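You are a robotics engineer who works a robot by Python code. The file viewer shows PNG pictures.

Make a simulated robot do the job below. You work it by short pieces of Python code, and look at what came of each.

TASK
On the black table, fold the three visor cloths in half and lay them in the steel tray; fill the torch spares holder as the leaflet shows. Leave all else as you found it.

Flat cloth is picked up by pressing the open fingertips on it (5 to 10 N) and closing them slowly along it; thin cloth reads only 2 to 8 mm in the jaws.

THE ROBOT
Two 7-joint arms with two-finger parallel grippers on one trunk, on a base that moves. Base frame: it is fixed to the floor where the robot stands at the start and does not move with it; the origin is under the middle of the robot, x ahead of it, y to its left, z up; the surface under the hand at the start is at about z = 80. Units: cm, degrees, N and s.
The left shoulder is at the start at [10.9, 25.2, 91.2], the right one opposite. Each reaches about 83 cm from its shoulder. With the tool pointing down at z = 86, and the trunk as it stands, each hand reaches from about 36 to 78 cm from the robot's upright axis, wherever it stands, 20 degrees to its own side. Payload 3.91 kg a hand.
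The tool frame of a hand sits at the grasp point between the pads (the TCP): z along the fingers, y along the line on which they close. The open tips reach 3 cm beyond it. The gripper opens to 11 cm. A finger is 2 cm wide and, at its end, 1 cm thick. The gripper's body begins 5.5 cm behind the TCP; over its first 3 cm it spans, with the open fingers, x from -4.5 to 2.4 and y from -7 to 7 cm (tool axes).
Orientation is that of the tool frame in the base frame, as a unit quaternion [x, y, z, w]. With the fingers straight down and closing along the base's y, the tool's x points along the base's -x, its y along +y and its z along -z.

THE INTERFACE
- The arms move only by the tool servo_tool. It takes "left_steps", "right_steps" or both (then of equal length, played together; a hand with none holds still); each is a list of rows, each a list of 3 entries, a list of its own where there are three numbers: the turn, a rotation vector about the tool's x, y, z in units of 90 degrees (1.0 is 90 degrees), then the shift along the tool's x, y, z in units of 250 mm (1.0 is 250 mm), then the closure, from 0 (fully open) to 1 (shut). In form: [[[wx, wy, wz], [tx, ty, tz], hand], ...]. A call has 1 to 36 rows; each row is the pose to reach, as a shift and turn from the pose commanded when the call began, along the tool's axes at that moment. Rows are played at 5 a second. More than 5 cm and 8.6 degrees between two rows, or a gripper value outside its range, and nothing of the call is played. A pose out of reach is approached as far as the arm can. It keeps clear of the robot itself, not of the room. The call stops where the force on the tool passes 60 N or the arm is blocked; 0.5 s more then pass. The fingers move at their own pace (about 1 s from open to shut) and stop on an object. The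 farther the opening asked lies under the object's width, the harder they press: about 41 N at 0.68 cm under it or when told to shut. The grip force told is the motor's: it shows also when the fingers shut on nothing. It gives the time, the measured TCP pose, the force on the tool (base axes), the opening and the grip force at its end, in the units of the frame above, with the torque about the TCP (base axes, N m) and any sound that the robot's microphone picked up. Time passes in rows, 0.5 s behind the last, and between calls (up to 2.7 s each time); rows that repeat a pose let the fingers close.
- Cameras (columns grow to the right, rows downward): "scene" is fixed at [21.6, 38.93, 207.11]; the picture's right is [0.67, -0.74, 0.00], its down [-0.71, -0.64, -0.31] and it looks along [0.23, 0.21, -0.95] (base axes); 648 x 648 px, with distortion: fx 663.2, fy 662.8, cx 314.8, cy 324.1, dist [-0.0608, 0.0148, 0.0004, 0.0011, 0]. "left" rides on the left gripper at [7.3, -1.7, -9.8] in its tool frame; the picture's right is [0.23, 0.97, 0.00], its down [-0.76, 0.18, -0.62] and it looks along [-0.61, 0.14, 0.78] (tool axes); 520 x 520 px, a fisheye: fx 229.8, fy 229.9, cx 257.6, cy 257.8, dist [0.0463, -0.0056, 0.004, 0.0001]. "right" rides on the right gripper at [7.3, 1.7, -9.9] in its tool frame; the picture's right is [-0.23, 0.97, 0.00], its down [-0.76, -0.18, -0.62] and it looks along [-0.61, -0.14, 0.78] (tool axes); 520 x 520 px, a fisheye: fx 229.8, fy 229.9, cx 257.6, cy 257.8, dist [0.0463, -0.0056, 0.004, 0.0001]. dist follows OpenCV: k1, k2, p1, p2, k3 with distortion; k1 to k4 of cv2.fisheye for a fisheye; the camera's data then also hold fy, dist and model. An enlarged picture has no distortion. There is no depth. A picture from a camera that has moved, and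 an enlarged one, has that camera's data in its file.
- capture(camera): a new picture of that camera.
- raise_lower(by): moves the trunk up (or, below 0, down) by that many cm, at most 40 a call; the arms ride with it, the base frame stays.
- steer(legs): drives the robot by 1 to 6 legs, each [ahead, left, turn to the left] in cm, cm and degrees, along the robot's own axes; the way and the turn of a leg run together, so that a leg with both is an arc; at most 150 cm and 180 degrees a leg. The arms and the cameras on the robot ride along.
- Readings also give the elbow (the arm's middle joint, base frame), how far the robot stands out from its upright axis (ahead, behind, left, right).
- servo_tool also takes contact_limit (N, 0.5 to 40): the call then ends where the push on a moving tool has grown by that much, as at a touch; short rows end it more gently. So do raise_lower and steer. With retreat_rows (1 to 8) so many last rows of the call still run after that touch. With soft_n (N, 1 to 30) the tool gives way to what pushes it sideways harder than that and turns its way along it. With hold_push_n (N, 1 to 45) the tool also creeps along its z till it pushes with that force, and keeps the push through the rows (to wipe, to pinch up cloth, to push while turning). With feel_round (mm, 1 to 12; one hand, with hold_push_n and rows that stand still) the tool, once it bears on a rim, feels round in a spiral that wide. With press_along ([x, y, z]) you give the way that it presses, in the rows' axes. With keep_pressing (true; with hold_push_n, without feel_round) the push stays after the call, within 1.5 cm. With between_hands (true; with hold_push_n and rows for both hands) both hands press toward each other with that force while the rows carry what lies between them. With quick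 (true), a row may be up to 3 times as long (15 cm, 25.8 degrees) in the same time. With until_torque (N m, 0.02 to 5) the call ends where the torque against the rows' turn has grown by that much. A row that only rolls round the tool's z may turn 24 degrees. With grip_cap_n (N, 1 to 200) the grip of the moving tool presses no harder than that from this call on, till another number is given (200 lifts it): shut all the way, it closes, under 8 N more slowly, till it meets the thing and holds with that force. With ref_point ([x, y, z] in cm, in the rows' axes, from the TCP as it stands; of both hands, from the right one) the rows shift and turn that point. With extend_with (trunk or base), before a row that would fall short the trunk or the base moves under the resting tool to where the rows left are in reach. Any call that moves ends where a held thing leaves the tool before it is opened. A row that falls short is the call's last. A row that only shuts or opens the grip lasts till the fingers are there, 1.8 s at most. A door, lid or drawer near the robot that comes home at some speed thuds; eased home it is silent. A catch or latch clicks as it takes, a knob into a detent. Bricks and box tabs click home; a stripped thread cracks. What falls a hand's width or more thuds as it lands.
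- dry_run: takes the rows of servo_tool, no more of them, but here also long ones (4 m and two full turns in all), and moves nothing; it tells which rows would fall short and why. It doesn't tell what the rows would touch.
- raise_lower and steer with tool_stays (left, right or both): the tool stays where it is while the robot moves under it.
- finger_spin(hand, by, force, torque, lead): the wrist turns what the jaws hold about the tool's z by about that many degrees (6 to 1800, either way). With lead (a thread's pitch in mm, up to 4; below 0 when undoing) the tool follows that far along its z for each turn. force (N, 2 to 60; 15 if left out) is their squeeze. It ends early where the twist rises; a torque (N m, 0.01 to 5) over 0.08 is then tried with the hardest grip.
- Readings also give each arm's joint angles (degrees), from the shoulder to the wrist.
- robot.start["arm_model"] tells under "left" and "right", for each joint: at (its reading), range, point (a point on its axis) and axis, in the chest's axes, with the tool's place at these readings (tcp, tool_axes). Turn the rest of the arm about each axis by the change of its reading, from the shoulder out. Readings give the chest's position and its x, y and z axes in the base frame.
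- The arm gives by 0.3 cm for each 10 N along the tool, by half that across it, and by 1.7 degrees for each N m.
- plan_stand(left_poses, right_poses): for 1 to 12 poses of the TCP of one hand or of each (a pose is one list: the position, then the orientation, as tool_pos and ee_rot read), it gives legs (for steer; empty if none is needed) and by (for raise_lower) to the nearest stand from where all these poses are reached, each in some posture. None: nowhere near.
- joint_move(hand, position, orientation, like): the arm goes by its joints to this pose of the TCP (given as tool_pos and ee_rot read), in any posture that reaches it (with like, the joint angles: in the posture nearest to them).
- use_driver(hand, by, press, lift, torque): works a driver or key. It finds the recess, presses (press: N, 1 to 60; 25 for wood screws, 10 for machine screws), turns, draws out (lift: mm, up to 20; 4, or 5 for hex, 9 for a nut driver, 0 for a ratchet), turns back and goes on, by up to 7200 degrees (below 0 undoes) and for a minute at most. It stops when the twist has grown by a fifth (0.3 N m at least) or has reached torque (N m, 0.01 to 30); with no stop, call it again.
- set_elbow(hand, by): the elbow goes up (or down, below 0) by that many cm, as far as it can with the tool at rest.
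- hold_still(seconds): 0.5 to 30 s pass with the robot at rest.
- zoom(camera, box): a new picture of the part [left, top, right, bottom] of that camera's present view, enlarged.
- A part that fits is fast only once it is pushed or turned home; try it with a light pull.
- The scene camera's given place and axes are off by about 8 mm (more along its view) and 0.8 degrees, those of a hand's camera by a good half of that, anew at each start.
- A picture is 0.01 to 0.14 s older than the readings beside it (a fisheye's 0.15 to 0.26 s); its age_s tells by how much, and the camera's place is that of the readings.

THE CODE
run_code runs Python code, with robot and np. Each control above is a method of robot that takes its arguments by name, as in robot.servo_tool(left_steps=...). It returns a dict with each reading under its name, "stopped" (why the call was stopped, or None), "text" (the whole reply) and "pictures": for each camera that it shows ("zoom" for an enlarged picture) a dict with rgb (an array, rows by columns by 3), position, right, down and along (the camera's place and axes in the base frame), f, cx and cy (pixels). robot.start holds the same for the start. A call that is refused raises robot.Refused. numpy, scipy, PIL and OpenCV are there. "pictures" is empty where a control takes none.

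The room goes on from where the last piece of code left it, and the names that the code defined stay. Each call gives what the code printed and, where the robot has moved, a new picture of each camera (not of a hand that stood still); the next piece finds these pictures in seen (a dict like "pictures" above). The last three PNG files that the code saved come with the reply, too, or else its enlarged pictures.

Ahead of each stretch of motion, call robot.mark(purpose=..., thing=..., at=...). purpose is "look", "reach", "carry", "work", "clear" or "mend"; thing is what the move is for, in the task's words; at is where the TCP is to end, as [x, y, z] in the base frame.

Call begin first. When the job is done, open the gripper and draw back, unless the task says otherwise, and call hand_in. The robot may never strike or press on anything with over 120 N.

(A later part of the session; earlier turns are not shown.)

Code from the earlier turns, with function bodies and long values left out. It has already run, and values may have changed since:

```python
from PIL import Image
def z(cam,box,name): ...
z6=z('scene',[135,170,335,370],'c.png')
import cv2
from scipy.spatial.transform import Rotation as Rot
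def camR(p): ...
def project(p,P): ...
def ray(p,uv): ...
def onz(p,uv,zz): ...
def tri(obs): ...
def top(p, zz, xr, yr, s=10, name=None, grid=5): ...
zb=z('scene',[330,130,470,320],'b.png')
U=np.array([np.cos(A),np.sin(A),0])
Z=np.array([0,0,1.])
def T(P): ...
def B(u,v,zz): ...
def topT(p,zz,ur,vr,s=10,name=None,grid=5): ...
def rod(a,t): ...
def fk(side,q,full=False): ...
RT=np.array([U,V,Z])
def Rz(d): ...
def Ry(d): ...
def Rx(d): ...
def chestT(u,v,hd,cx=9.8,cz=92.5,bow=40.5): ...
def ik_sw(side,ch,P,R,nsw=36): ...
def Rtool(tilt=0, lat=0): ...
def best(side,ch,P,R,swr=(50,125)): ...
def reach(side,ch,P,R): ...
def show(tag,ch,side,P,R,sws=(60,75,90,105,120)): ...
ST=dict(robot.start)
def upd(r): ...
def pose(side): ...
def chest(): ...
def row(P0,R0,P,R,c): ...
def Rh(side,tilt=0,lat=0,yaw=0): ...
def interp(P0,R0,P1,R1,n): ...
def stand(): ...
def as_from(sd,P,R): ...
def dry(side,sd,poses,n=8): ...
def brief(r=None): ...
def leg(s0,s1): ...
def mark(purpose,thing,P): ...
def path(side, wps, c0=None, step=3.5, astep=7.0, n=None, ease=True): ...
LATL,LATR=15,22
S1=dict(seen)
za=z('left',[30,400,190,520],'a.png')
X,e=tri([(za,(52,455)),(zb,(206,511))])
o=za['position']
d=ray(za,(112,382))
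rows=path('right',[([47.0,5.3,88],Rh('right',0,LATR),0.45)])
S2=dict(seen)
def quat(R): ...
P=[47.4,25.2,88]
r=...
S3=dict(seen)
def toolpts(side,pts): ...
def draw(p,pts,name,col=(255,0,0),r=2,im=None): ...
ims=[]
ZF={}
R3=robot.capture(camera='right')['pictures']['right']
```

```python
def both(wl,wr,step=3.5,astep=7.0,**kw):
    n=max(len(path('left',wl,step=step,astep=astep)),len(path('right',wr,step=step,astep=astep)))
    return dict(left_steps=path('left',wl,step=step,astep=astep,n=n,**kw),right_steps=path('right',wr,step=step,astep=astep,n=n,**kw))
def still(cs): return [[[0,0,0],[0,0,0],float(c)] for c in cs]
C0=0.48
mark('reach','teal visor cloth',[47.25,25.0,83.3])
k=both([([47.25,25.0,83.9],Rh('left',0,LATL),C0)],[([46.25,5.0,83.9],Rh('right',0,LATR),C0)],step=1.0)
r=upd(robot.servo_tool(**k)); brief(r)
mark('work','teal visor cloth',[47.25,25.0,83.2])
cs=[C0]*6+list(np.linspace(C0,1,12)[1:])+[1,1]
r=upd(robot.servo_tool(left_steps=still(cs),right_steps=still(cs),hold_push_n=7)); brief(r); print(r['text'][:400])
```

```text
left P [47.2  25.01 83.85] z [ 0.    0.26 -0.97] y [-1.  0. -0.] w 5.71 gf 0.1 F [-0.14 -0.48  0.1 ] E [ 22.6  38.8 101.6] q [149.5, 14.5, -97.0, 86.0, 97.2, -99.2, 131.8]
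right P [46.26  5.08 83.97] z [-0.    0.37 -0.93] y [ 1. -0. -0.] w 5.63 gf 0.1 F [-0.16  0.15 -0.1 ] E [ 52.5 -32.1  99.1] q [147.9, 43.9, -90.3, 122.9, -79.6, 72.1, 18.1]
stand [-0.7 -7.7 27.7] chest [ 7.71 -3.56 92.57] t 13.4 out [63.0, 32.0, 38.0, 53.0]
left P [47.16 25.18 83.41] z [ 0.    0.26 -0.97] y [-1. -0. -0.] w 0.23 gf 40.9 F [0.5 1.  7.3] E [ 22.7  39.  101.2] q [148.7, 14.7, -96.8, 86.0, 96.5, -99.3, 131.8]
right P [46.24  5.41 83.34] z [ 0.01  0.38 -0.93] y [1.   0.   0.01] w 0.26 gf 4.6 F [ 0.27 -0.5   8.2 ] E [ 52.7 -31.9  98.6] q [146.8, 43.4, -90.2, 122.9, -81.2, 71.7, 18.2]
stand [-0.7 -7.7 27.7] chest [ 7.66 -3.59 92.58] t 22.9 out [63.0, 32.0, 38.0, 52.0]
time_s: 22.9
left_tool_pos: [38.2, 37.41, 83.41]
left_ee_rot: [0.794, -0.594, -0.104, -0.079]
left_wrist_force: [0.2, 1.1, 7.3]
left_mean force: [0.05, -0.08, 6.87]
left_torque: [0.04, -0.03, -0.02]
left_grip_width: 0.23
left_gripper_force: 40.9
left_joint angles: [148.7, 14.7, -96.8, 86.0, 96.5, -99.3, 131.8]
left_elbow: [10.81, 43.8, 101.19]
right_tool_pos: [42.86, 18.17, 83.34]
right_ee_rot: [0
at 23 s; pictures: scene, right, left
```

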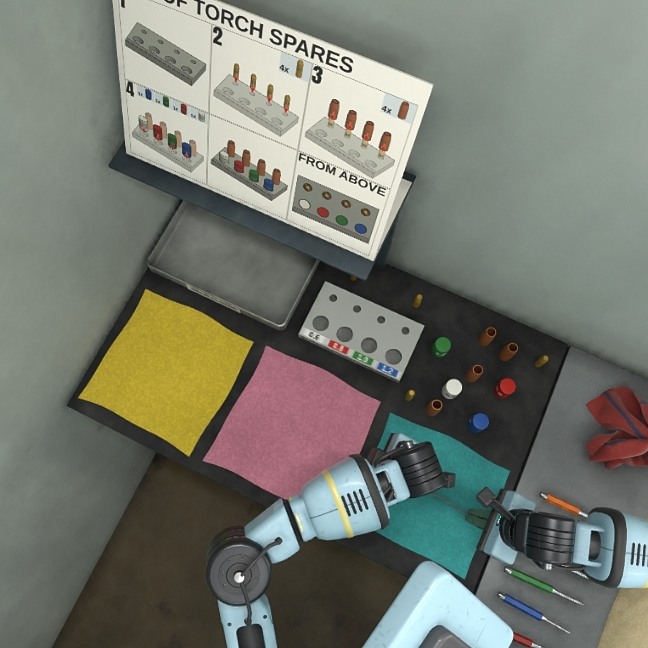

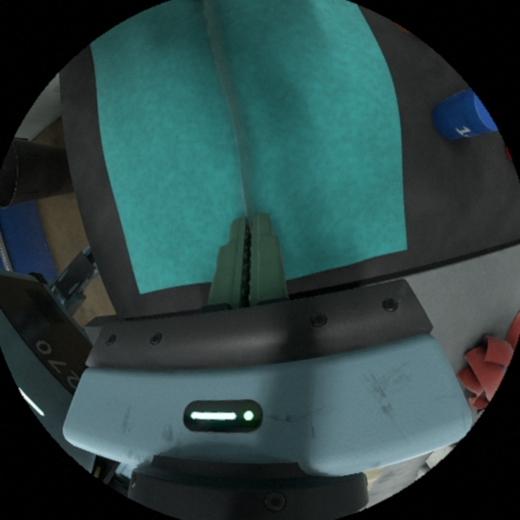

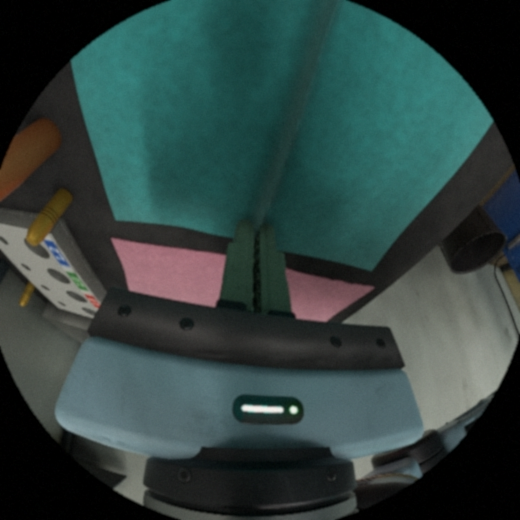

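```python
S4=dict(seen)
r=robot.zoom(camera='right',box=[190,160,310,280]); p1=r['pictures']['zoom']; print({k:v for k,v in r.items() if k!='pictures'})
p2=robot.zoom(camera='left',box=[200,160,320,280])['pictures']['zoom']
Image.fromarray(np.hstack([p1['rgb'],p2['rgb']])).save('a.png')
a=topT(S4['left'],80.1,(30,66),(-2,34),20,'b.png',2); b=topT(S4['right'],80.1,(30,66),(-2,34),20,'c.png',2)
```

```text
{'stopped': None, 'text': '4.02 times; it has an f, cx and cy of its own', '4.02 times; it has an f, cx and cy of its own': ''}
at 23 s; pictures: a.png, b.png, c.png
```

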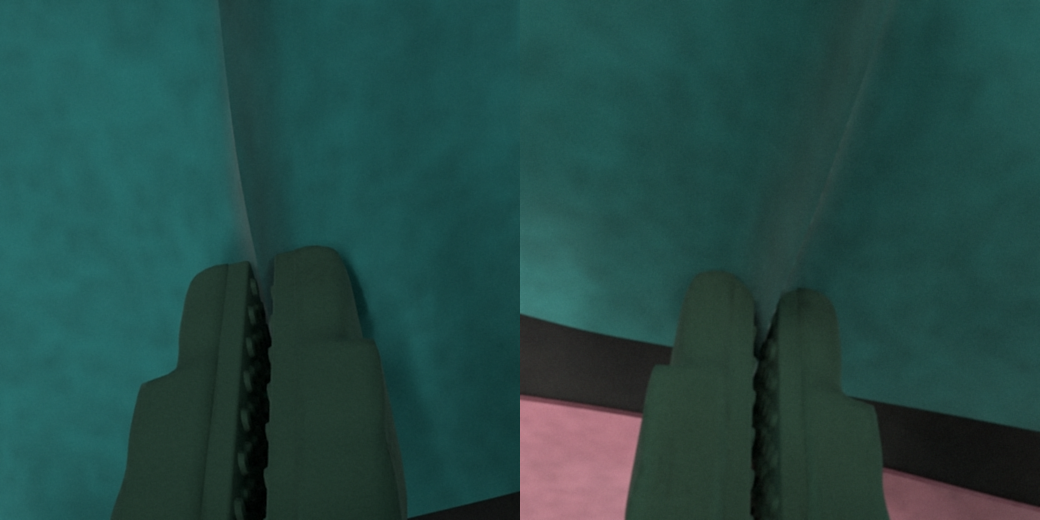

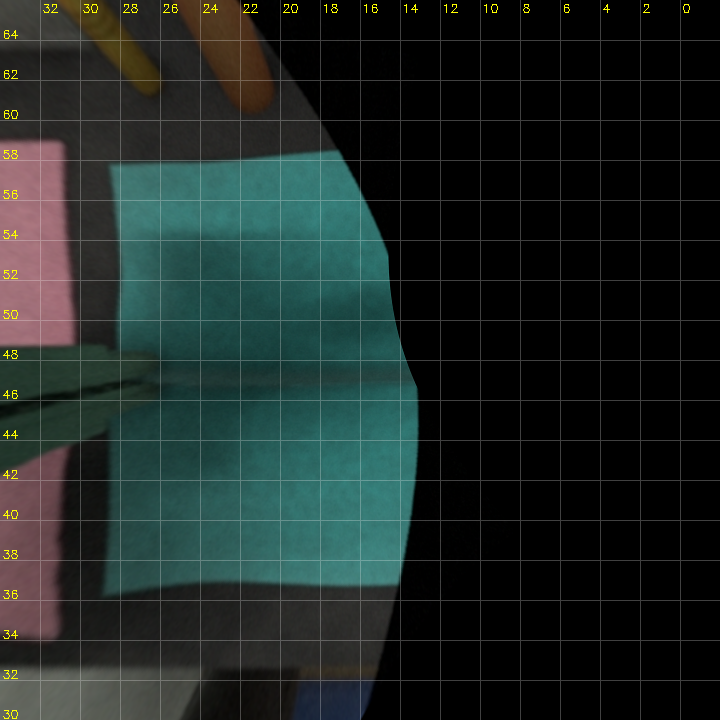

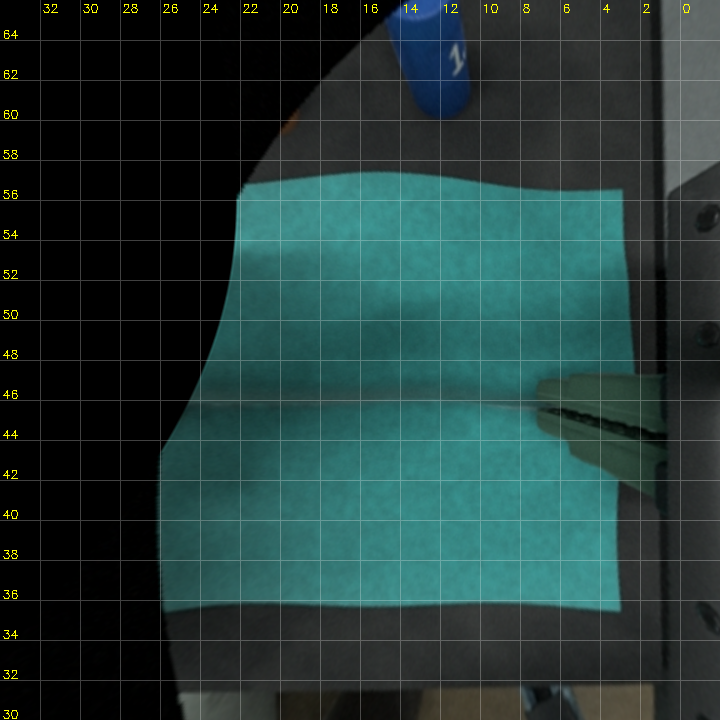

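```python
mark('work','teal visor cloth',[46.3,25.1,97])
k=both([([47.2,25.1,87],Rh('left',0,LATL),1),([46.3,25.1,97],Rh('left',20,LATL),1)],[([46.25,5.35,87],Rh('right',0,LATR),1),([45.35,5.35,97],Rh('right',20,LATR),1)],step=1.5,c0=1)
print(robot.dry_run(**k)['text'])
r=upd(robot.servo_tool(**k)); brief(r)
```

```text
every row is in reach
left P [46.32 25.12 96.64] z [ 0.33  0.26 -0.91] y [-0.94  0.   -0.34] w 0.23 gf 40.6 F [-0.14 -0.48  0.  ] E [ 17.8  40.5 107.2] q [160.2, 21.1, -88.6, 93.2, 93.9, -97.1, 136.3]
right P [45.42  5.38 96.61] z [ 0.32  0.38 -0.87] y [ 0.94 -0.    0.34] w 0.2 gf 41.3 F [-0.82  0.03  0.6 ] E [ 51.6 -28.5 103.8] q [155.1, 36.1, -73.9, 120.3, -83.7, 93.0, 21.2]
stand [-0.7 -7.7 27.7] chest [ 7.72 -3.56 92.52] t 25.8 out [60.0, 32.0, 41.0, 50.0]
at 26 s; pictures: scene, right, left
```

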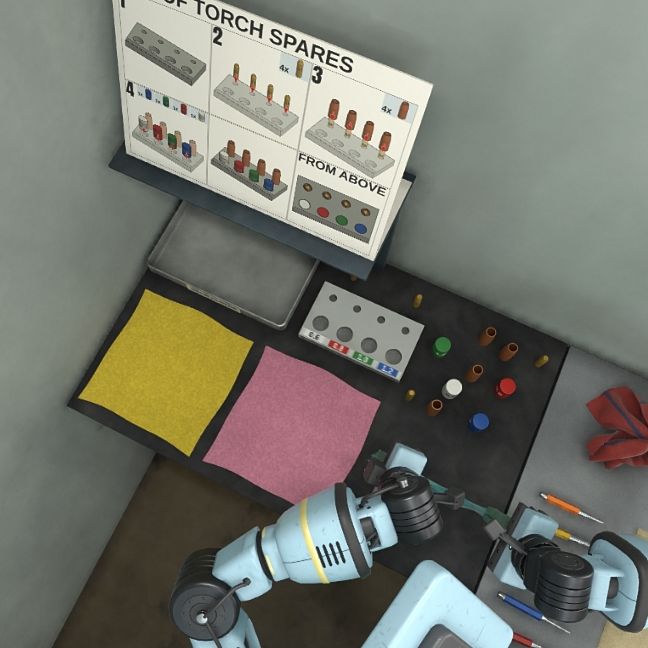

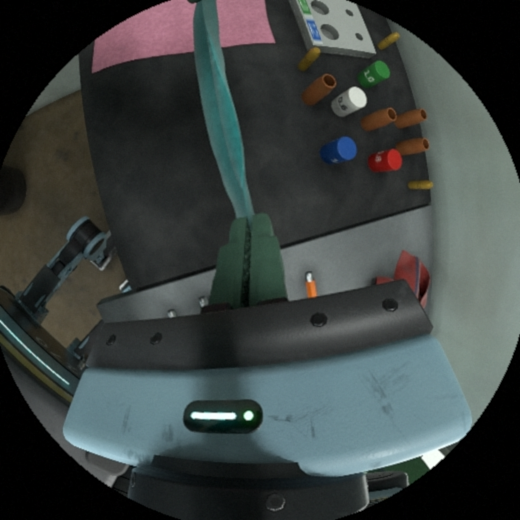

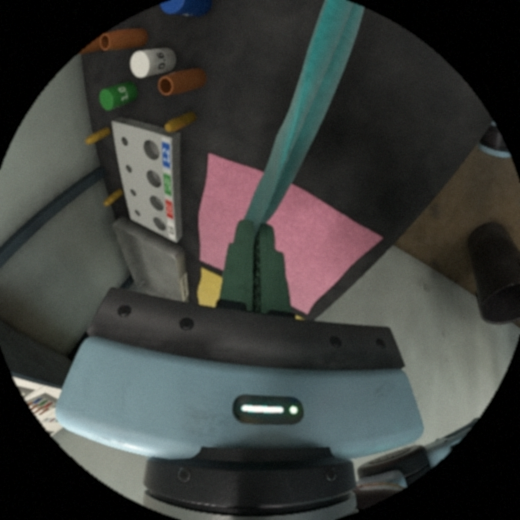

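```python
S5=dict(seen)
def view(p,look,fov=70,N=600,up=Z):
    d=np.array(look,float)-p['position']; d/=np.linalg.norm(d); rt=np.cross(d,up); rt/=np.linalg.norm(rt); dn=np.cross(d,rt); f=N/2/np.tan(np.radians(fov/2))
    jj,ii=np.meshgrid(np.arange(N),np.arange(N)); P=p['position']+d+np.outer((jj.ravel()-N/2)/f,rt)+np.outer((ii.ravel()-N/2)/f,dn)
    uv=project(p,P).astype(np.float32)
    im=cv2.remap(np.ascontiguousarray(p['rgb']),uv[:,0].reshape(N,N),uv[:,1].reshape(N,N),cv2.INTER_CUBIC)
    return dict(rgb=im,position=p['position'],right=rt,down=dn,along=d,f=f,cx=N/2,cy=N/2)
def gam(im,g=0.6): return (255*(im/255.)**g).astype(np.uint8)
pc=np.array(ST['chest position']); Rc=np.array(ST['chest axes']).T
vs=[view(p,pc+Rc@[12,0,-8],90,560) for p in (S2['right'],S4['right'],S5['right'],S3['left'])]
ims=[]
for v_ in vs:
    im=gam(v_['rgb'])
    for cx_,col in ((10,(255,0,0)),(14,(0,255,0))):
        im=draw(v_,[pc+Rc@[cx_,y,zz] for y in (-15,0,15) for zz in (-20,-10,0)],None,col,2,im)
    ims.append(im)
Image.fromarray(np.vstack([np.hstack(ims[:2]),np.hstack(ims[2:])])).save('a.png')
```

```text
at 26 s; pictures: a.png
```

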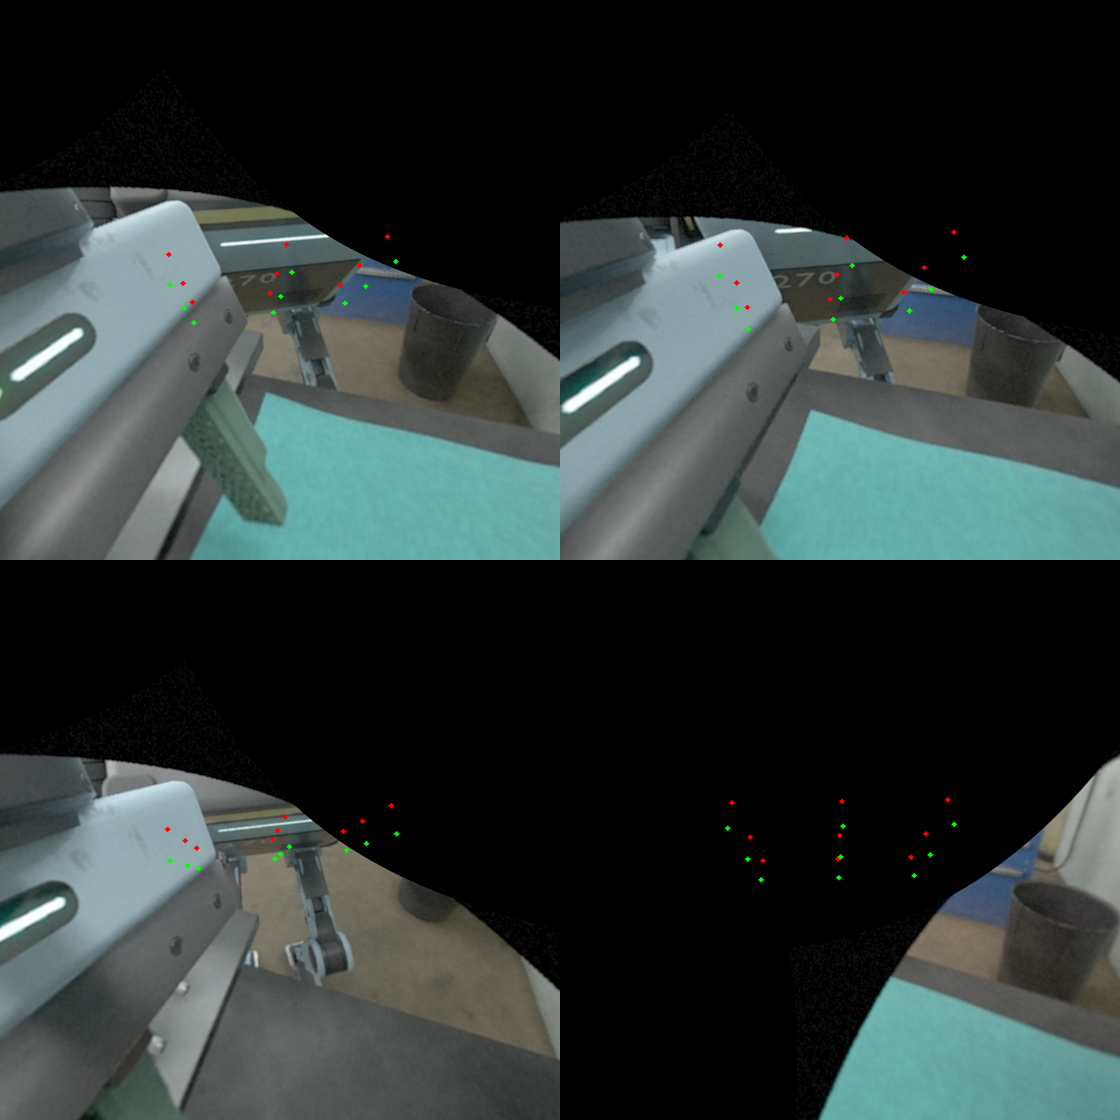

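```python
X,e=tri([(vs[0],(222,245)),(vs[1],(216,232)),(vs[2],(218,270))]); print(Rc.T@(X-pc),X,e)
for cx_ in (8,10,12,14):
    o=[]
    for v_,uv in ((vs[0],(222,273)),(vs[0],(360,258)),(vs[0],(326,236)),(vs[1],(225,270)),(vs[1],(340,258)),(vs[2],(338,285))):
        d=ray(v_,uv); t=(cx_-(v_['position']-pc)@Rc[:,0])/(d@Rc[:,0]); o.append((Rc.T@(v_['position']+t*d-pc)).round(1))
    print(cx_,*o)
```

```text
[11.66 -8.44  4.2 ] [22.61  0.72 88.14] [0.05, 0.05, 0.01]
8 [  8.   -8.8 -12.3] [  8.   16.5 -11.6] [ 8.   6.8 -2.2] [  8.   -7.8 -11. ] [ 8.  11.2 -9.8] [  8.   32.3 -74.9]
10 [10.  -8.8 -7.6] [10.  13.9 -7. ] [10.   5.2  1.4] [10.  -7.8 -7.3] [10.   9.4 -6.3] [ 10.   24.5 -52.2]
12 [12.  -8.8 -2.9] [12.  11.2 -2.4] [12.   3.6  5.1] [12.  -7.9 -3.6] [12.   7.6 -2.7] [ 12.   16.7 -29.6]
14 [14.  -8.7  1.8] [14.   8.6  2.3] [14.   2.   8.7] [14.  -7.9  0. ] [14.   5.9  0.9] [14.  9. -7.]
at 26 s; pictures: none, as the robot has not moved
```

```python
TS=(10.8,23,27.7)
s0=stand(); d=np.array([TS[0]-s0[0],TS[1]-s0[1],0])
mark('carry','teal visor cloth',pose('left')[0]+d)
r=upd(robot.steer(legs=[leg(s0,TS)])); brief(r)
```

```text
STOPPED: stopped in leg 1: the robot was blocked (the scanner: something stands in an arm's way); the commanded pose is now the measured one
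left P [52.07 40.43 96.64] z [ 0.33  0.26 -0.91] y [-0.94  0.   -0.34] w 0.23 gf 40.2 F [ 0.01 -0.32  0.1 ] E [ 23.6  55.8 107.2] q [160.2, 21.0, -88.6, 93.1, 93.9, -97.2, 136.3]
right P [51.2  20.72 96.64] z [ 0.31  0.37 -0.87] y [ 0.94 -0.    0.34] w 0.2 gf 41.1 F [-0.84  0.35  0.9 ] E [ 57.3 -13.2 103.8] q [155.0, 36.0, -73.9, 120.1, -83.6, 93.0, 21.1]
stand [ 5.4  7.2 27.7] chest [13.49 11.76 92.52] t 31.8 out [60.0, 32.0, 41.0, 50.0]
at 32 s; pictures: scene, right, left
```

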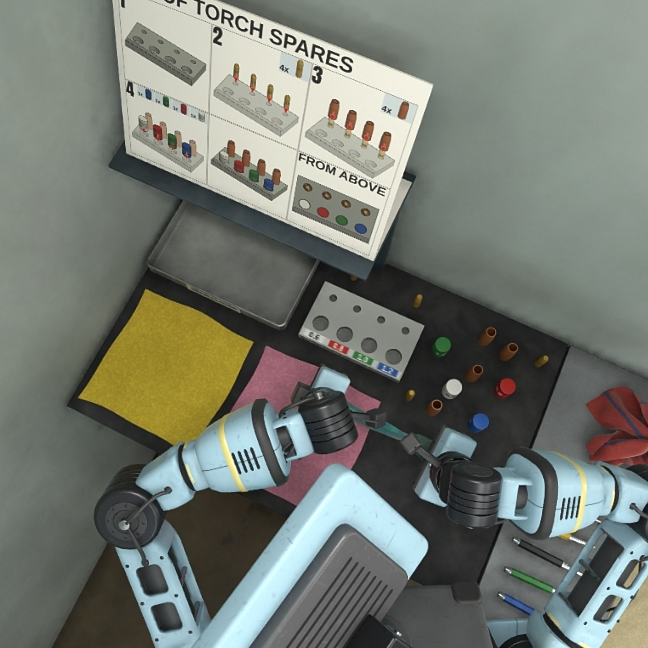

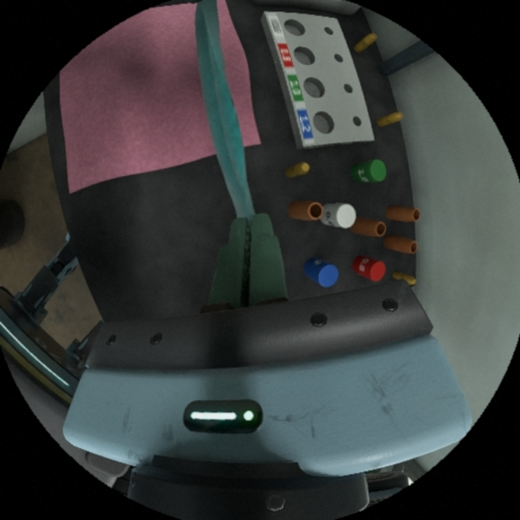

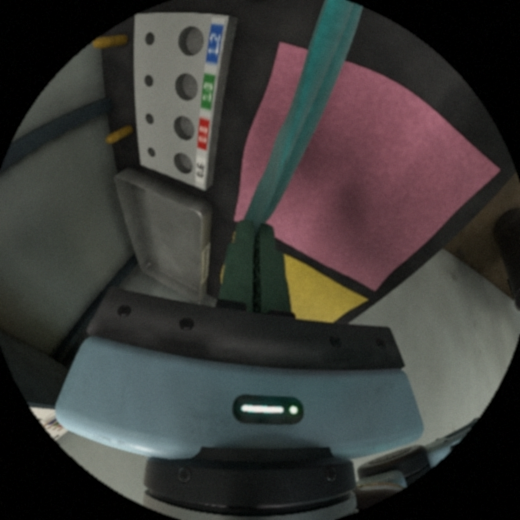

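```python
S6=dict(seen)
mark('carry','teal visor cloth',pose('left')[0])
r=upd(robot.raise_lower(by=5,tool_stays='both')); brief(r); print(ST['chest position'],ST['chest axes'],ST['trunk travel left (down, up)'])
```

```text
left P [52.12 40.45 96.56] z [ 0.33  0.26 -0.91] y [-0.94  0.   -0.34] w 0.23 gf 41.4 F [-0.08 -0.29  0.1 ] E [ 23.1  56.1 110.2] q [153.3, 21.8, -92.5, 96.2, 89.9, -92.1, 138.4]
right P [51.16 20.71 96.59] z [ 0.31  0.37 -0.87] y [ 0.94 -0.    0.34] w 0.2 gf 40.7 F [-0.66 -0.12  0.5 ] E [ 57.  -14.2 106.6] q [147.6, 37.6, -78.8, 124.0, -90.3, 88.1, 22.3]
stand [ 5.4  7.1 27.7] chest [12.25 11.11 97.69] t 33.3 out [60.0, 32.0, 41.0, 50.0]
[8.64, 14.1, 97.69] [[0.5699, 0.5496, -0.6109], [-0.6942, 0.7198, 0.0], [0.4397, 0.424, 0.7917]] [-22.4, 29.1]
at 33 s; pictures: scene
```

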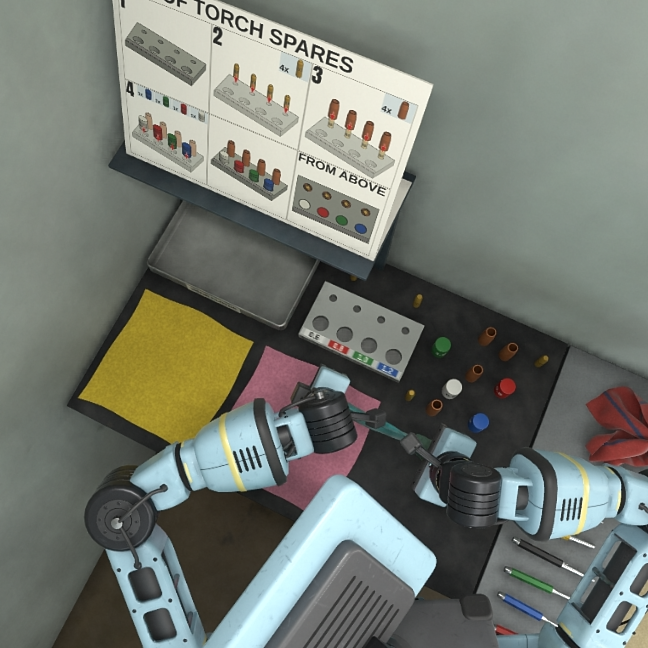

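```python
S7=dict(seen)
sh=dict(S1['scene']); sh['position']=S1['scene']['position']+B(6.1*0+5.75,15.32,0)
for a_,b_ in (((430,560),(337,462)),((513,637),(428,546))):
    X,e=tri([(sh,a_),(S6['scene'],b_)]); print('head',T(X),Rz(-27.7)@(T(X)-[5.4,7.2,0]),e)
def chestT(u,v,hd,cx=7.9,cz=97.7,bow=37.65):
    return np.array([u,v,cz])+Rz(hd)@[cx,0,0], Rz(hd)@Ry(bow)
def show(tag,ch,side,P,R,sws=(60,75,90,105)):
    print(tag,side,P,'reach',round(reach(side,ch,P,R),1))
    for sw,q,mg,E in ik_sw(side,ch,P,R,24):
        if sw in sws and q[1]<95 and q[5]*(1 if side=='right' else -1)>0: print('    ',sw,q.round(),round(mg),E.round())
chT=chestT(13,23.5,27.7)
show('tray',chT,'left',[79,77.5,94],Rh('left',50,LATL)); show('tray',chT,'right',[78,57.7,94],Rh('right',50,LATR))
show('trayend',chT,'left',[69,77.5,84],Rh('left',30,LATL)); show('trayend',chT,'right',[68,57.7,84],Rh('right',30,LATR))
vv=view(S6['left'],B(75,68,81),50,700); Image.fromarray(gam(vv['rgb'])).save('a.png')
zt=robot.zoom(camera='left',box=[90,150,250,310])['pictures']['zoom']; Image.fromarray(gam(zt['rgb'])).save('b.png')
```

```text
head [ 41.27  32.86 121.85] [ 43.69   6.05 121.85] [0.03, 0.03]
head [ 37.54  16.58 109.35] [ 32.82  -6.64 109.35] [0.13, 0.13]
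tray left [79, 77.5, 94] reach 60.3
     60.0 [ 149.   16. -120.   51.   95.  -38.  111.] 21 [ 34.  70. 107.]
     75.0 [ 143.   18. -105.   51.   82.  -45.  111.] 27 [ 34.  72. 104.]
     90.0 [136.  19. -89.  51.  70. -51. 109.] 34 [ 34.  72. 101.]
     105.0 [130.  18. -73.  51.  58. -58. 105.] 40 [35. 72. 99.]
tray right [78, 57.7, 94] reach 55.6
     60.0 [ 152.    4. -112.   71. -113.   60.    7.] 18 [ 60.  20. 109.]
     75.0 [ 144.    7.  -99.   71. -123.   68.    2.] 26 [ 62.  20. 105.]
     90.0 [ 135.    7.  -86.   71. -133.   75.   -4.] 30 [ 63.  20. 101.]
     105.0 [ 127.    5.  -72.   71. -144.   81.  -11.] 20 [63. 21. 97.]
trayend left [69, 77.5, 84] reach 55.0
     60.0 [ 150.   26. -124.   73.   91.  -51.  116.] 20 [ 30.  75. 107.]
     75.0 [ 141.   30. -107.   73.   79.  -60.  115.] 29 [ 29.  77. 103.]
     90.0 [131.  31. -90.  73.  69. -69. 112.] 39 [29. 77. 98.]
     105.0 [121.  30. -72.  73.  58. -77. 108.] 38 [30. 77. 94.]
trayend right [68, 57.7, 84] reach 52.1
     60.0 [ 149.    4. -114.   83. -102.   58.   19.] 21 [ 61.  21. 107.]
     75.0 [ 140.    6. -101.   83. -112.   68.   15.] 29 [ 63.  20. 103.]
     90.0 [ 130.    7.  -88.   83. -121.   77.   10.] 30 [63. 20. 98.]
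     105.0 [ 121.    6.  -76.   83. -131.   85.    4.] 29 [63. 21. 93.]
at 33 s; pictures: a.png, b.png
```

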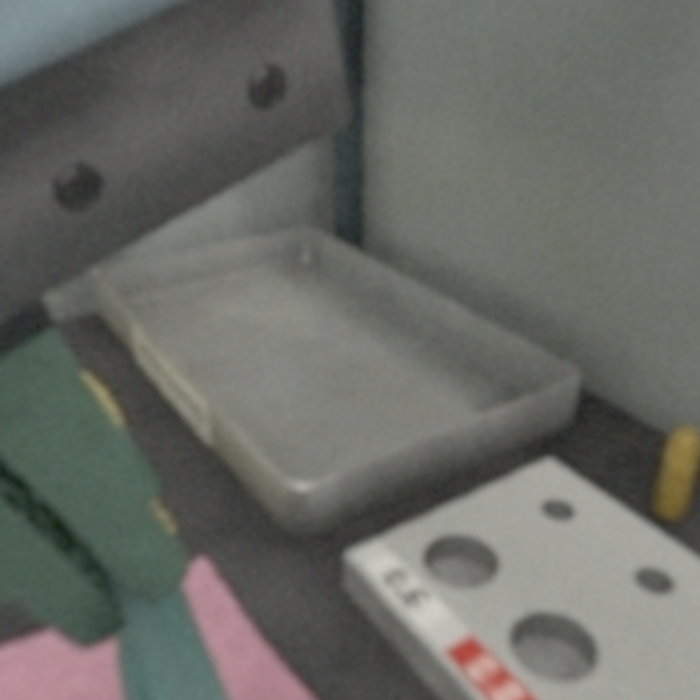

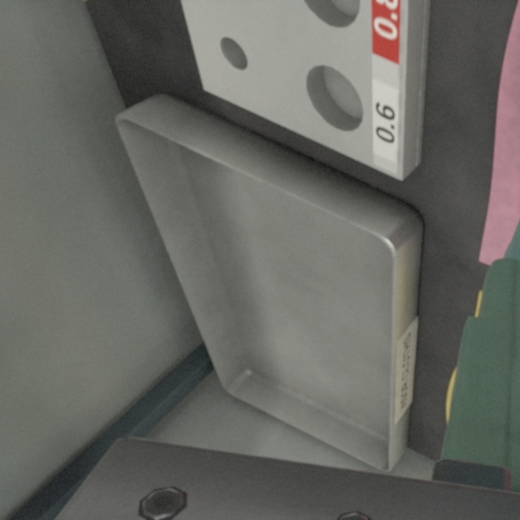

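```python
def corr(p,dr=0,dd=0,base=None):
    q=dict(p); b=p if base is None else base; q['position']=np.array(p['position'])+dr*np.array(b['right'])+dd*np.array(b['down']); return q
for dd in (0,-0.45):
    q=corr(zt,0,dd,S6['left'])
    print('bottom FR',T(onz(q,(424,218),80)),'BR',T(onz(q,(162,94),80)),'FL',T(onz(q,(407,452),80)),'holder FL',T(onz(q,(420,163),80)))
    for h in (82.5,83,83.5): print(h,[T(onz(q,uv,h))[:2] for uv in ((392,243),(117,120),(226,392),(390,470))])
    print('pink far-left',T(onz(q,(480,262),80.1)))
print([T(onz(z6,uv,83))[:2] for uv in ((478,507),(41,300))], T(onz(z6,(427,570),80.1)))
```

```text
bottom FR [63.37 55.07 80.  ] BR [82.09 55.17 80.  ] FL [63.11 87.04 80.  ] holder FL [63.88 51.34 80.  ]
82.5 [array([64.02, 55.58]), array([83.51, 56.42]), array([83.5, 88.8]), array([63.58, 87.19])]
83 [array([63.73, 55.01]), array([82.77, 55.83]), array([82.75, 87.47]), array([63.3, 85.9])]
83.5 [array([63.43, 54.45]), array([82.03, 55.25]), array([82.01, 86.14]), array([63.01, 84.61])]
pink far-left [59.29 56.32 80.1 ]
bottom FR [63.41 54.5  80.  ] BR [81.89 54.6  80.  ] FL [63.15 86.06 80.  ] holder FL [63.92 50.82 80.  ]
82.5 [array([64.04, 54.97]), array([83.25, 55.8 ]), array([83.23, 87.71]), array([63.6 , 86.13])]
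83 [array([63.74, 54.4 ]), array([82.51, 55.21]), array([82.49, 86.39]), array([63.32, 84.84])]
83.5 [array([63.45, 53.84]), array([81.76, 54.63]), array([81.75, 85.06]), array([63.03, 83.55])]
pink far-left [59.39 55.73 80.1 ]
[array([64.82, 54.5 ]), array([65.06, 85.52])] [60.55 56.04 80.1 ]
at 33 s; pictures: none, as the robot has not moved
```

```python
TS=(13,21,28.5)
chT=chestT(*TS)
show('tray',chT,'left',[78,78.4,93.5],Rh('left',50,LATL),(60,75,90)); show('tray',chT,'right',[77,58.6,93.5],Rh('right',50,LATR),(60,75,90))
show('trayend',chT,'left',[66.7,78.4,84],Rh('left',28,LATL),(60,75,90)); show('trayend',chT,'right',[65.7,58.6,84],Rh('right',28,LATR),(60,75,90))
s0=stand(); d=np.array([TS[0]-s0[0],TS[1]-s0[1],0])
mark('carry','teal visor cloth',pose('left')[0]+d)
r=upd(robot.steer(legs=[leg(s0,TS)])); brief(r)
```

```text
tray left [78, 78.4, 93.5] reach 61.1
     60.0 [ 147.   16. -121.   47.  101.  -37.  104.] 23 [ 33.  69. 106.]
     75.0 [ 142.   19. -105.   47.   87.  -43.  104.] 28 [ 33.  70. 104.]
     90.0 [136.  19. -90.  47.  74. -49. 103.] 34 [ 34.  70. 101.]
tray right [77, 58.6, 93.5] reach 57.4
     60.0 [ 150.   -1. -112.   64. -113.   60.    5.] 20 [ 59.  21. 108.]
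     75.0 [ 142.    1.  -99.   64. -123.   67.    1.] 24 [ 61.  21. 105.]
     90.0 [ 135.    2.  -86.   64. -134.   74.   -4.] 25 [ 61.  21. 101.]
trayend left [66.7, 78.4, 84] reach 55.3
     60.0 [ 150.   29. -125.   72.   94.  -51.  109.] 20 [ 28.  74. 107.]
     75.0 [ 141.   33. -108.   72.   82.  -60.  109.] 29 [ 27.  75. 103.]
     90.0 [131.  34. -90.  72.  72. -69. 107.] 39 [27. 76. 98.]
trayend right [65.7, 58.6, 84] reach 53.9
     60.0 [ 148.   -1. -112.   77.  -99.   59.   18.] 22 [ 59.  22. 107.]
     75.0 [ 139.    1. -100.   77. -109.   68.   15.] 24 [ 61.  21. 103.]
     90.0 [ 130.    2.  -88.   77. -120.   77.   11.] 25 [62. 21. 98.]
left P [59.24 55.   96.61] z [ 0.32  0.26 -0.91] y [-0.94 -0.01 -0.34] w 0.23 gf 41.3 F [-0.02 -0.41 -0.1 ] E [ 30.   70.2 110.2] q [153.3, 21.8, -92.4, 96.2, 89.9, -92.1, 138.4]
right P [58.63 35.3  96.61] z [ 0.31  0.38 -0.87] y [0.94 0.01 0.34] w 0.2 gf 41.2 F [-0.89  0.16  0.6 ] E [ 64.9   0.4 106.7] q [147.6, 37.6, -78.8, 124.0, -90.2, 88.1, 22.3]
stand [12.9 21.2 28.4] chest [19.83 25.1  97.7 ] t 35.2 out [60.0, 32.0, 41.0, 50.0]
at 35 s; pictures: scene, right, left
```

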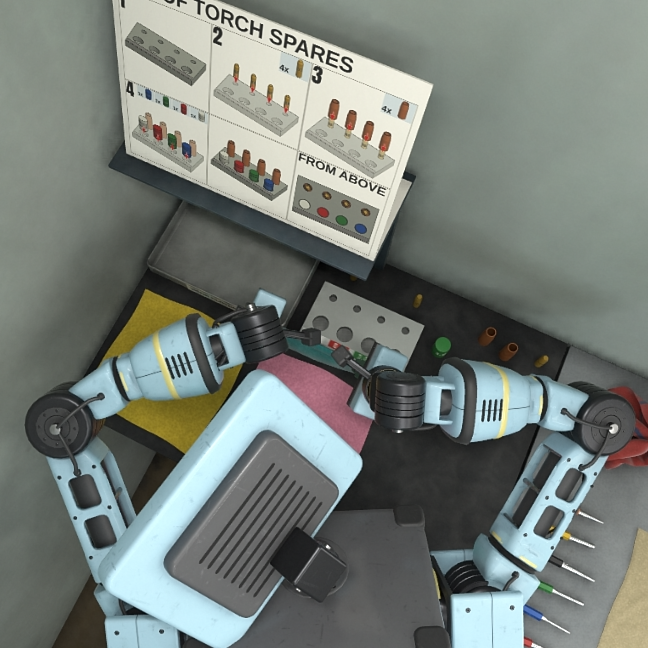

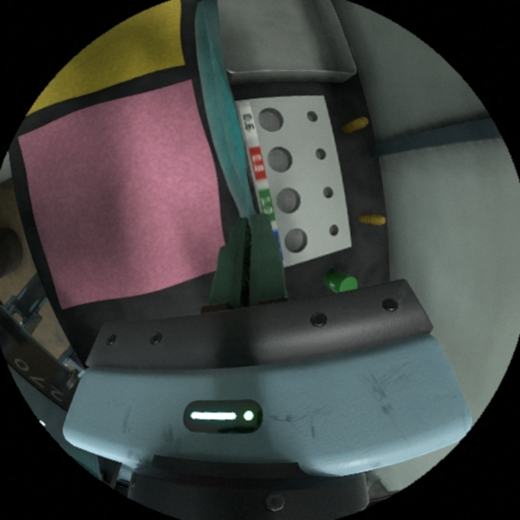

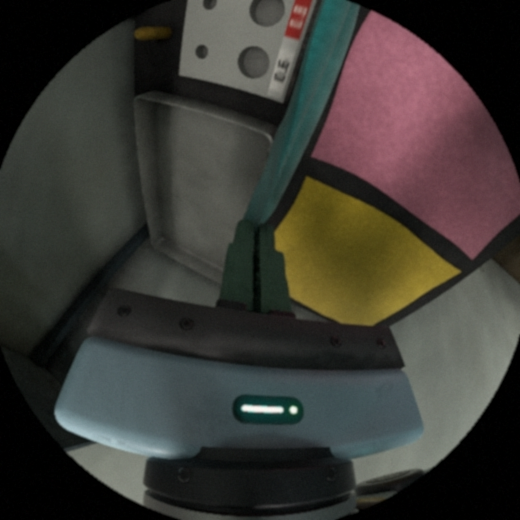

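```python
S8=dict(seen)
a=topT(corr(S8['left'],0,-0.45),83.2,(56,90),(44,90),15,'a.png',2); b=topT(corr(S8['right'],-0.25,-0.15),83.2,(56,90),(44,90),15,'b.png',2)
for n in 'ab':
    im=np.array(Image.open(n+'.png')); Image.fromarray(gam(im)).save(n+'.png')
```

```text
at 35 s; pictures: a.png, b.png
```

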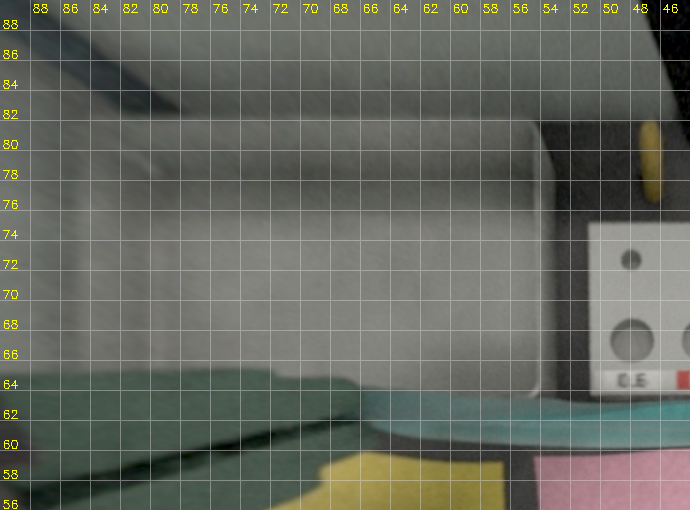

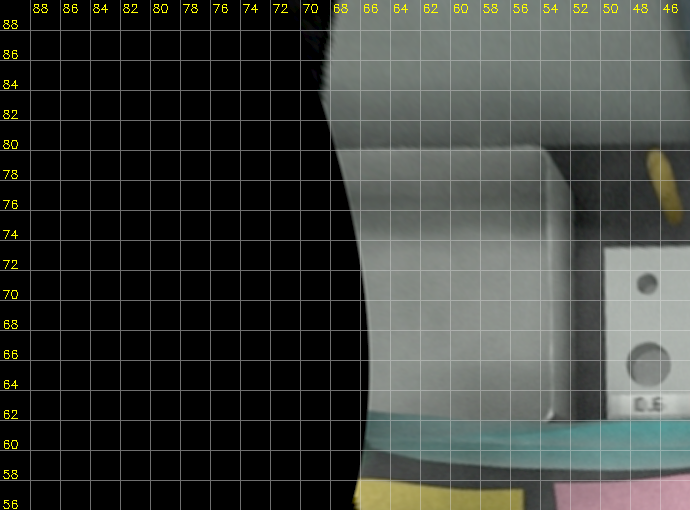

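```python
DU=-1.0; DV=-19.75
def pair(ut,vl,zt,tilt,c=1,du=None,dv=None):
    du=DU if du is None else du; dv=DV if dv is None else dv
    t=np.radians(tilt); P=np.array([ut-3*np.sin(t),vl,zt+3*np.cos(t)])
    return (P,Rh('left',tilt,LATL),c),(P+[du,dv,0],Rh('right',tilt,LATR),c)
def both2(ps,**kw): return both([p[0] for p in ps],[p[1] for p in ps],**kw)
VL=78.9
ps=[pair(63,59.5,95.0,30),pair(74,75,94.9,48),pair(78,VL,94.2,50),pair(79.3,VL,92.5,50)]
k=both2(ps,step=2.0,astep=5,c0=1); print(len(k['left_steps']),robot.dry_run(**k)['text'])
mark('carry','teal visor cloth',ps[-1][0][0])
r=upd(robot.servo_tool(**k)); brief(r)
```

```text
18 every row is in reach
left P [76.95 78.91 94.52] z [ 0.74  0.26 -0.62] y [-0.64  0.   -0.77] w 0.23 gf 40.7 F [-0.29 -1.69  0.4 ] E [ 32.5  71.4 101.5] q [136.7, 21.7, -89.2, 50.8, 73.2, -50.4, 104.1]
right P [76.   59.18 94.5 ] z [ 0.71  0.38 -0.6 ] y [0.64 0.   0.77] w 0.2 gf 40.6 F [-1.4   0.93  2.2 ] E [ 60.6  21.3 104.4] q [141.9, 1.2, -95.7, 65.0, -124.8, 70.0, 0.0]
stand [13.  21.4 28.5] chest [19.82 25.14 97.66] t 41.2 out [87.0, 32.0, 42.0, 31.0]
at 41 s; pictures: scene, right, left
```

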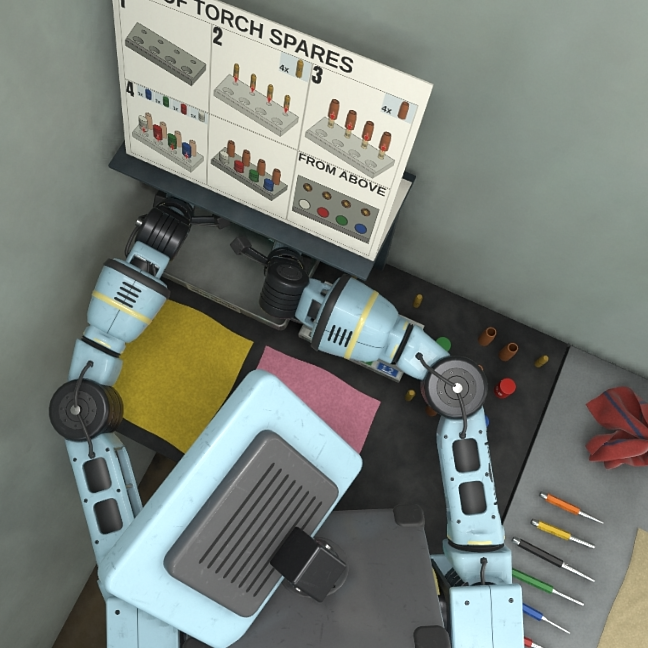

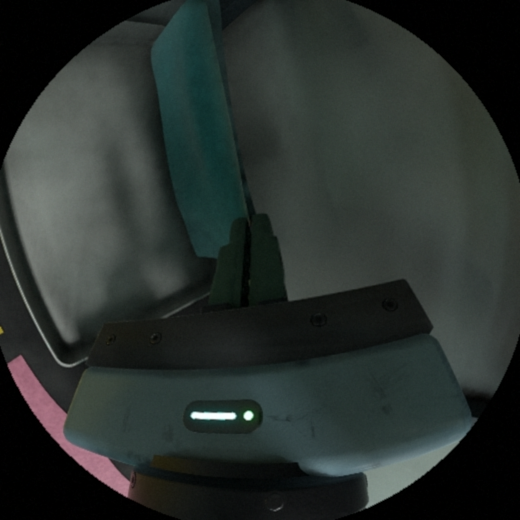

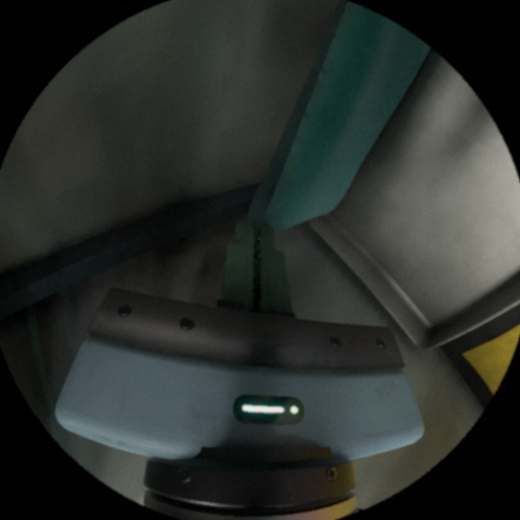

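```python
S9=dict(seen)
p1=robot.zoom(camera='right',box=[100,0,320,320])['pictures']['zoom']
p2=robot.zoom(camera='left',box=[230,60,470,300])['pictures']['zoom']
Image.fromarray(np.hstack([gam(p1['rgb'],0.55),gam(p2['rgb'],0.55)])).save('a.png')
ims=[]
for side,c in (('right',(-0.25,-0.15)),('left',(0,-0.45))):
    p=corr(S9[side],*c); im=gam(p['rgb'],0.55); o=0 if side=='left' else -1.3
    rim=[B(u+o,v,83.2) for u in (63.5,82.1) for v in np.arange(54,85,1.5)]+[B(u+o,v,83.2) for v in (54,84.5) for u in np.arange(63.5,82.2,1.5)]
    im=draw(p,rim,None,(255,0,0),1,im)
    im=draw(p,[B(80+o,v,81.6) for v in np.arange(56.5,81.6,2.5)],None,(255,255,0),1,im); ims.append(im)
Image.fromarray(np.hstack(ims)).save('b.png')
```

```text
at 43 s; pictures: a.png, b.png
```

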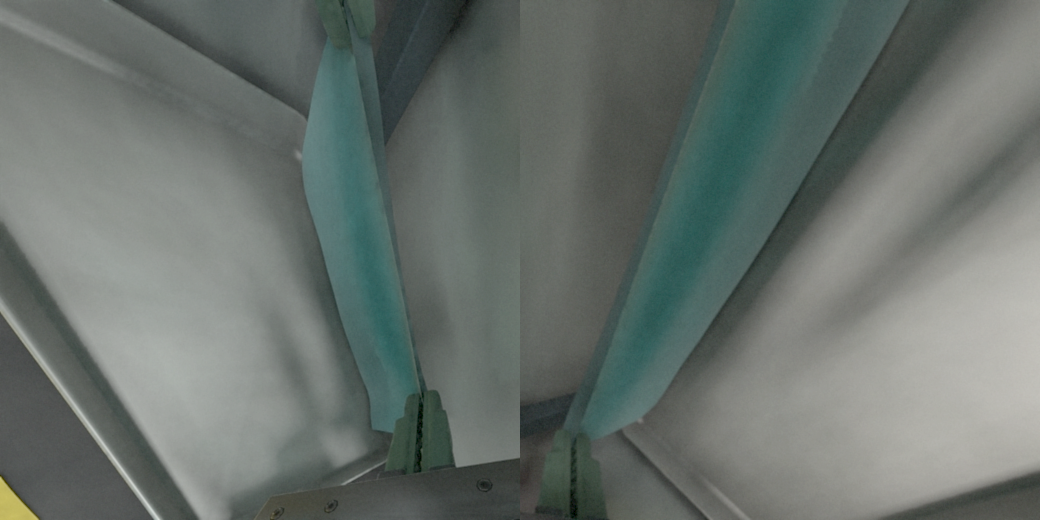

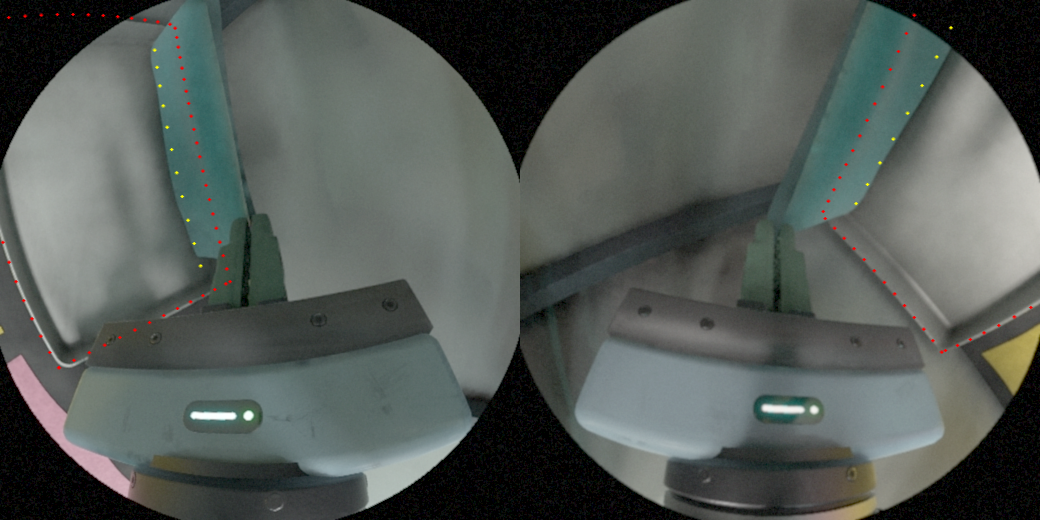

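```python
LAY=[(79.2,91.2,50),(78.2,90.5,49),(76.8,89.5,47),(75.2,88.2,44),(73.6,86.7,41),(72,85.0,38),(70.5,83.4,34),(69.2,82.2,31),(68.2,81.5,28)]
ps=[pair(u,VL,zz,t) for u,zz,t in LAY]
k=both2(ps,step=1.1,astep=4,c0=1); print(len(k['left_steps']),robot.dry_run(**k)['text'])
mark('carry','teal visor cloth',ps[-1][0][0])
r=upd(robot.servo_tool(**k)); brief(r)
```

```text
16 every row is in reach
left P [66.74 78.93 84.16] z [ 0.45  0.26 -0.85] y [-0.88 -0.   -0.47] w 0.23 gf 40.9 F [-0.08 -0.29  0.5 ] E [ 27.4  75.9 100.1] q [135.5, 33.3, -96.8, 71.1, 76.2, -66.0, 107.1]
right P [65.73 59.22 84.17] z [ 0.44  0.38 -0.82] y [ 0.88 -0.    0.47] w 0.2 gf 41.4 F [-0.95 -0.04  1.3 ] E [61.4 21.4 99.8] q [133.6, 1.4, -92.5, 76.0, -115.7, 73.8, 12.3]
stand [13.  21.4 28.5] chest [19.83 25.12 97.67] t 46.6 out [78.0, 32.0, 48.0, 31.0]
at 47 s; pictures: scene, right, left
```

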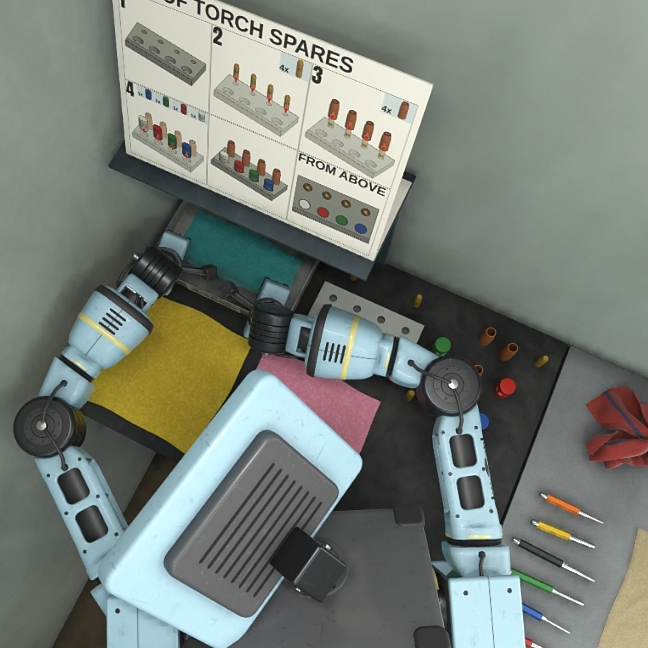

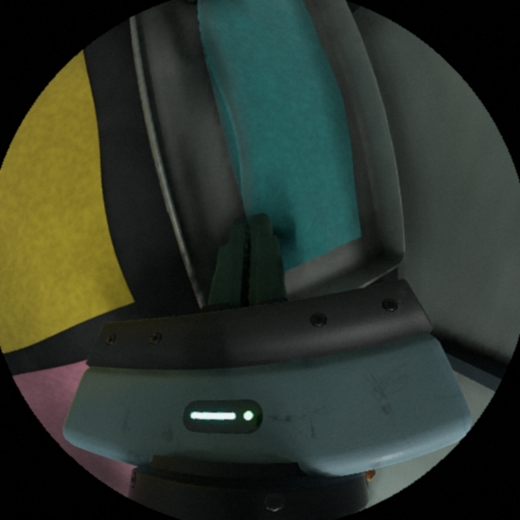

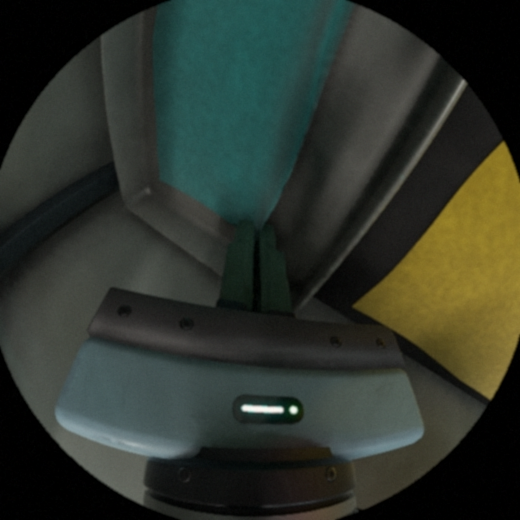

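```python
S10=dict(seen)
p1=robot.zoom(camera='right',box=[150,0,420,290])['pictures']['zoom']
p2=robot.zoom(camera='left',box=[120,0,390,270])['pictures']['zoom']
Image.fromarray(np.hstack([gam(p1['rgb'],0.6),gam(p2['rgb'],0.6)])).save('a.png')
p3=robot.zoom(camera='right',box=[170,60,290,220])['pictures']['zoom']
p4=robot.zoom(camera='right',box=[290,150,400,260])['pictures']['zoom']
Image.fromarray(np.hstack([gam(p3['rgb'],0.6),gam(p4['rgb'],0.6)])).save('b.png')
_=z('scene',[160,190,320,330],'c.png')
```

```text
at 47 s; pictures: a.png, b.png, c.png
```

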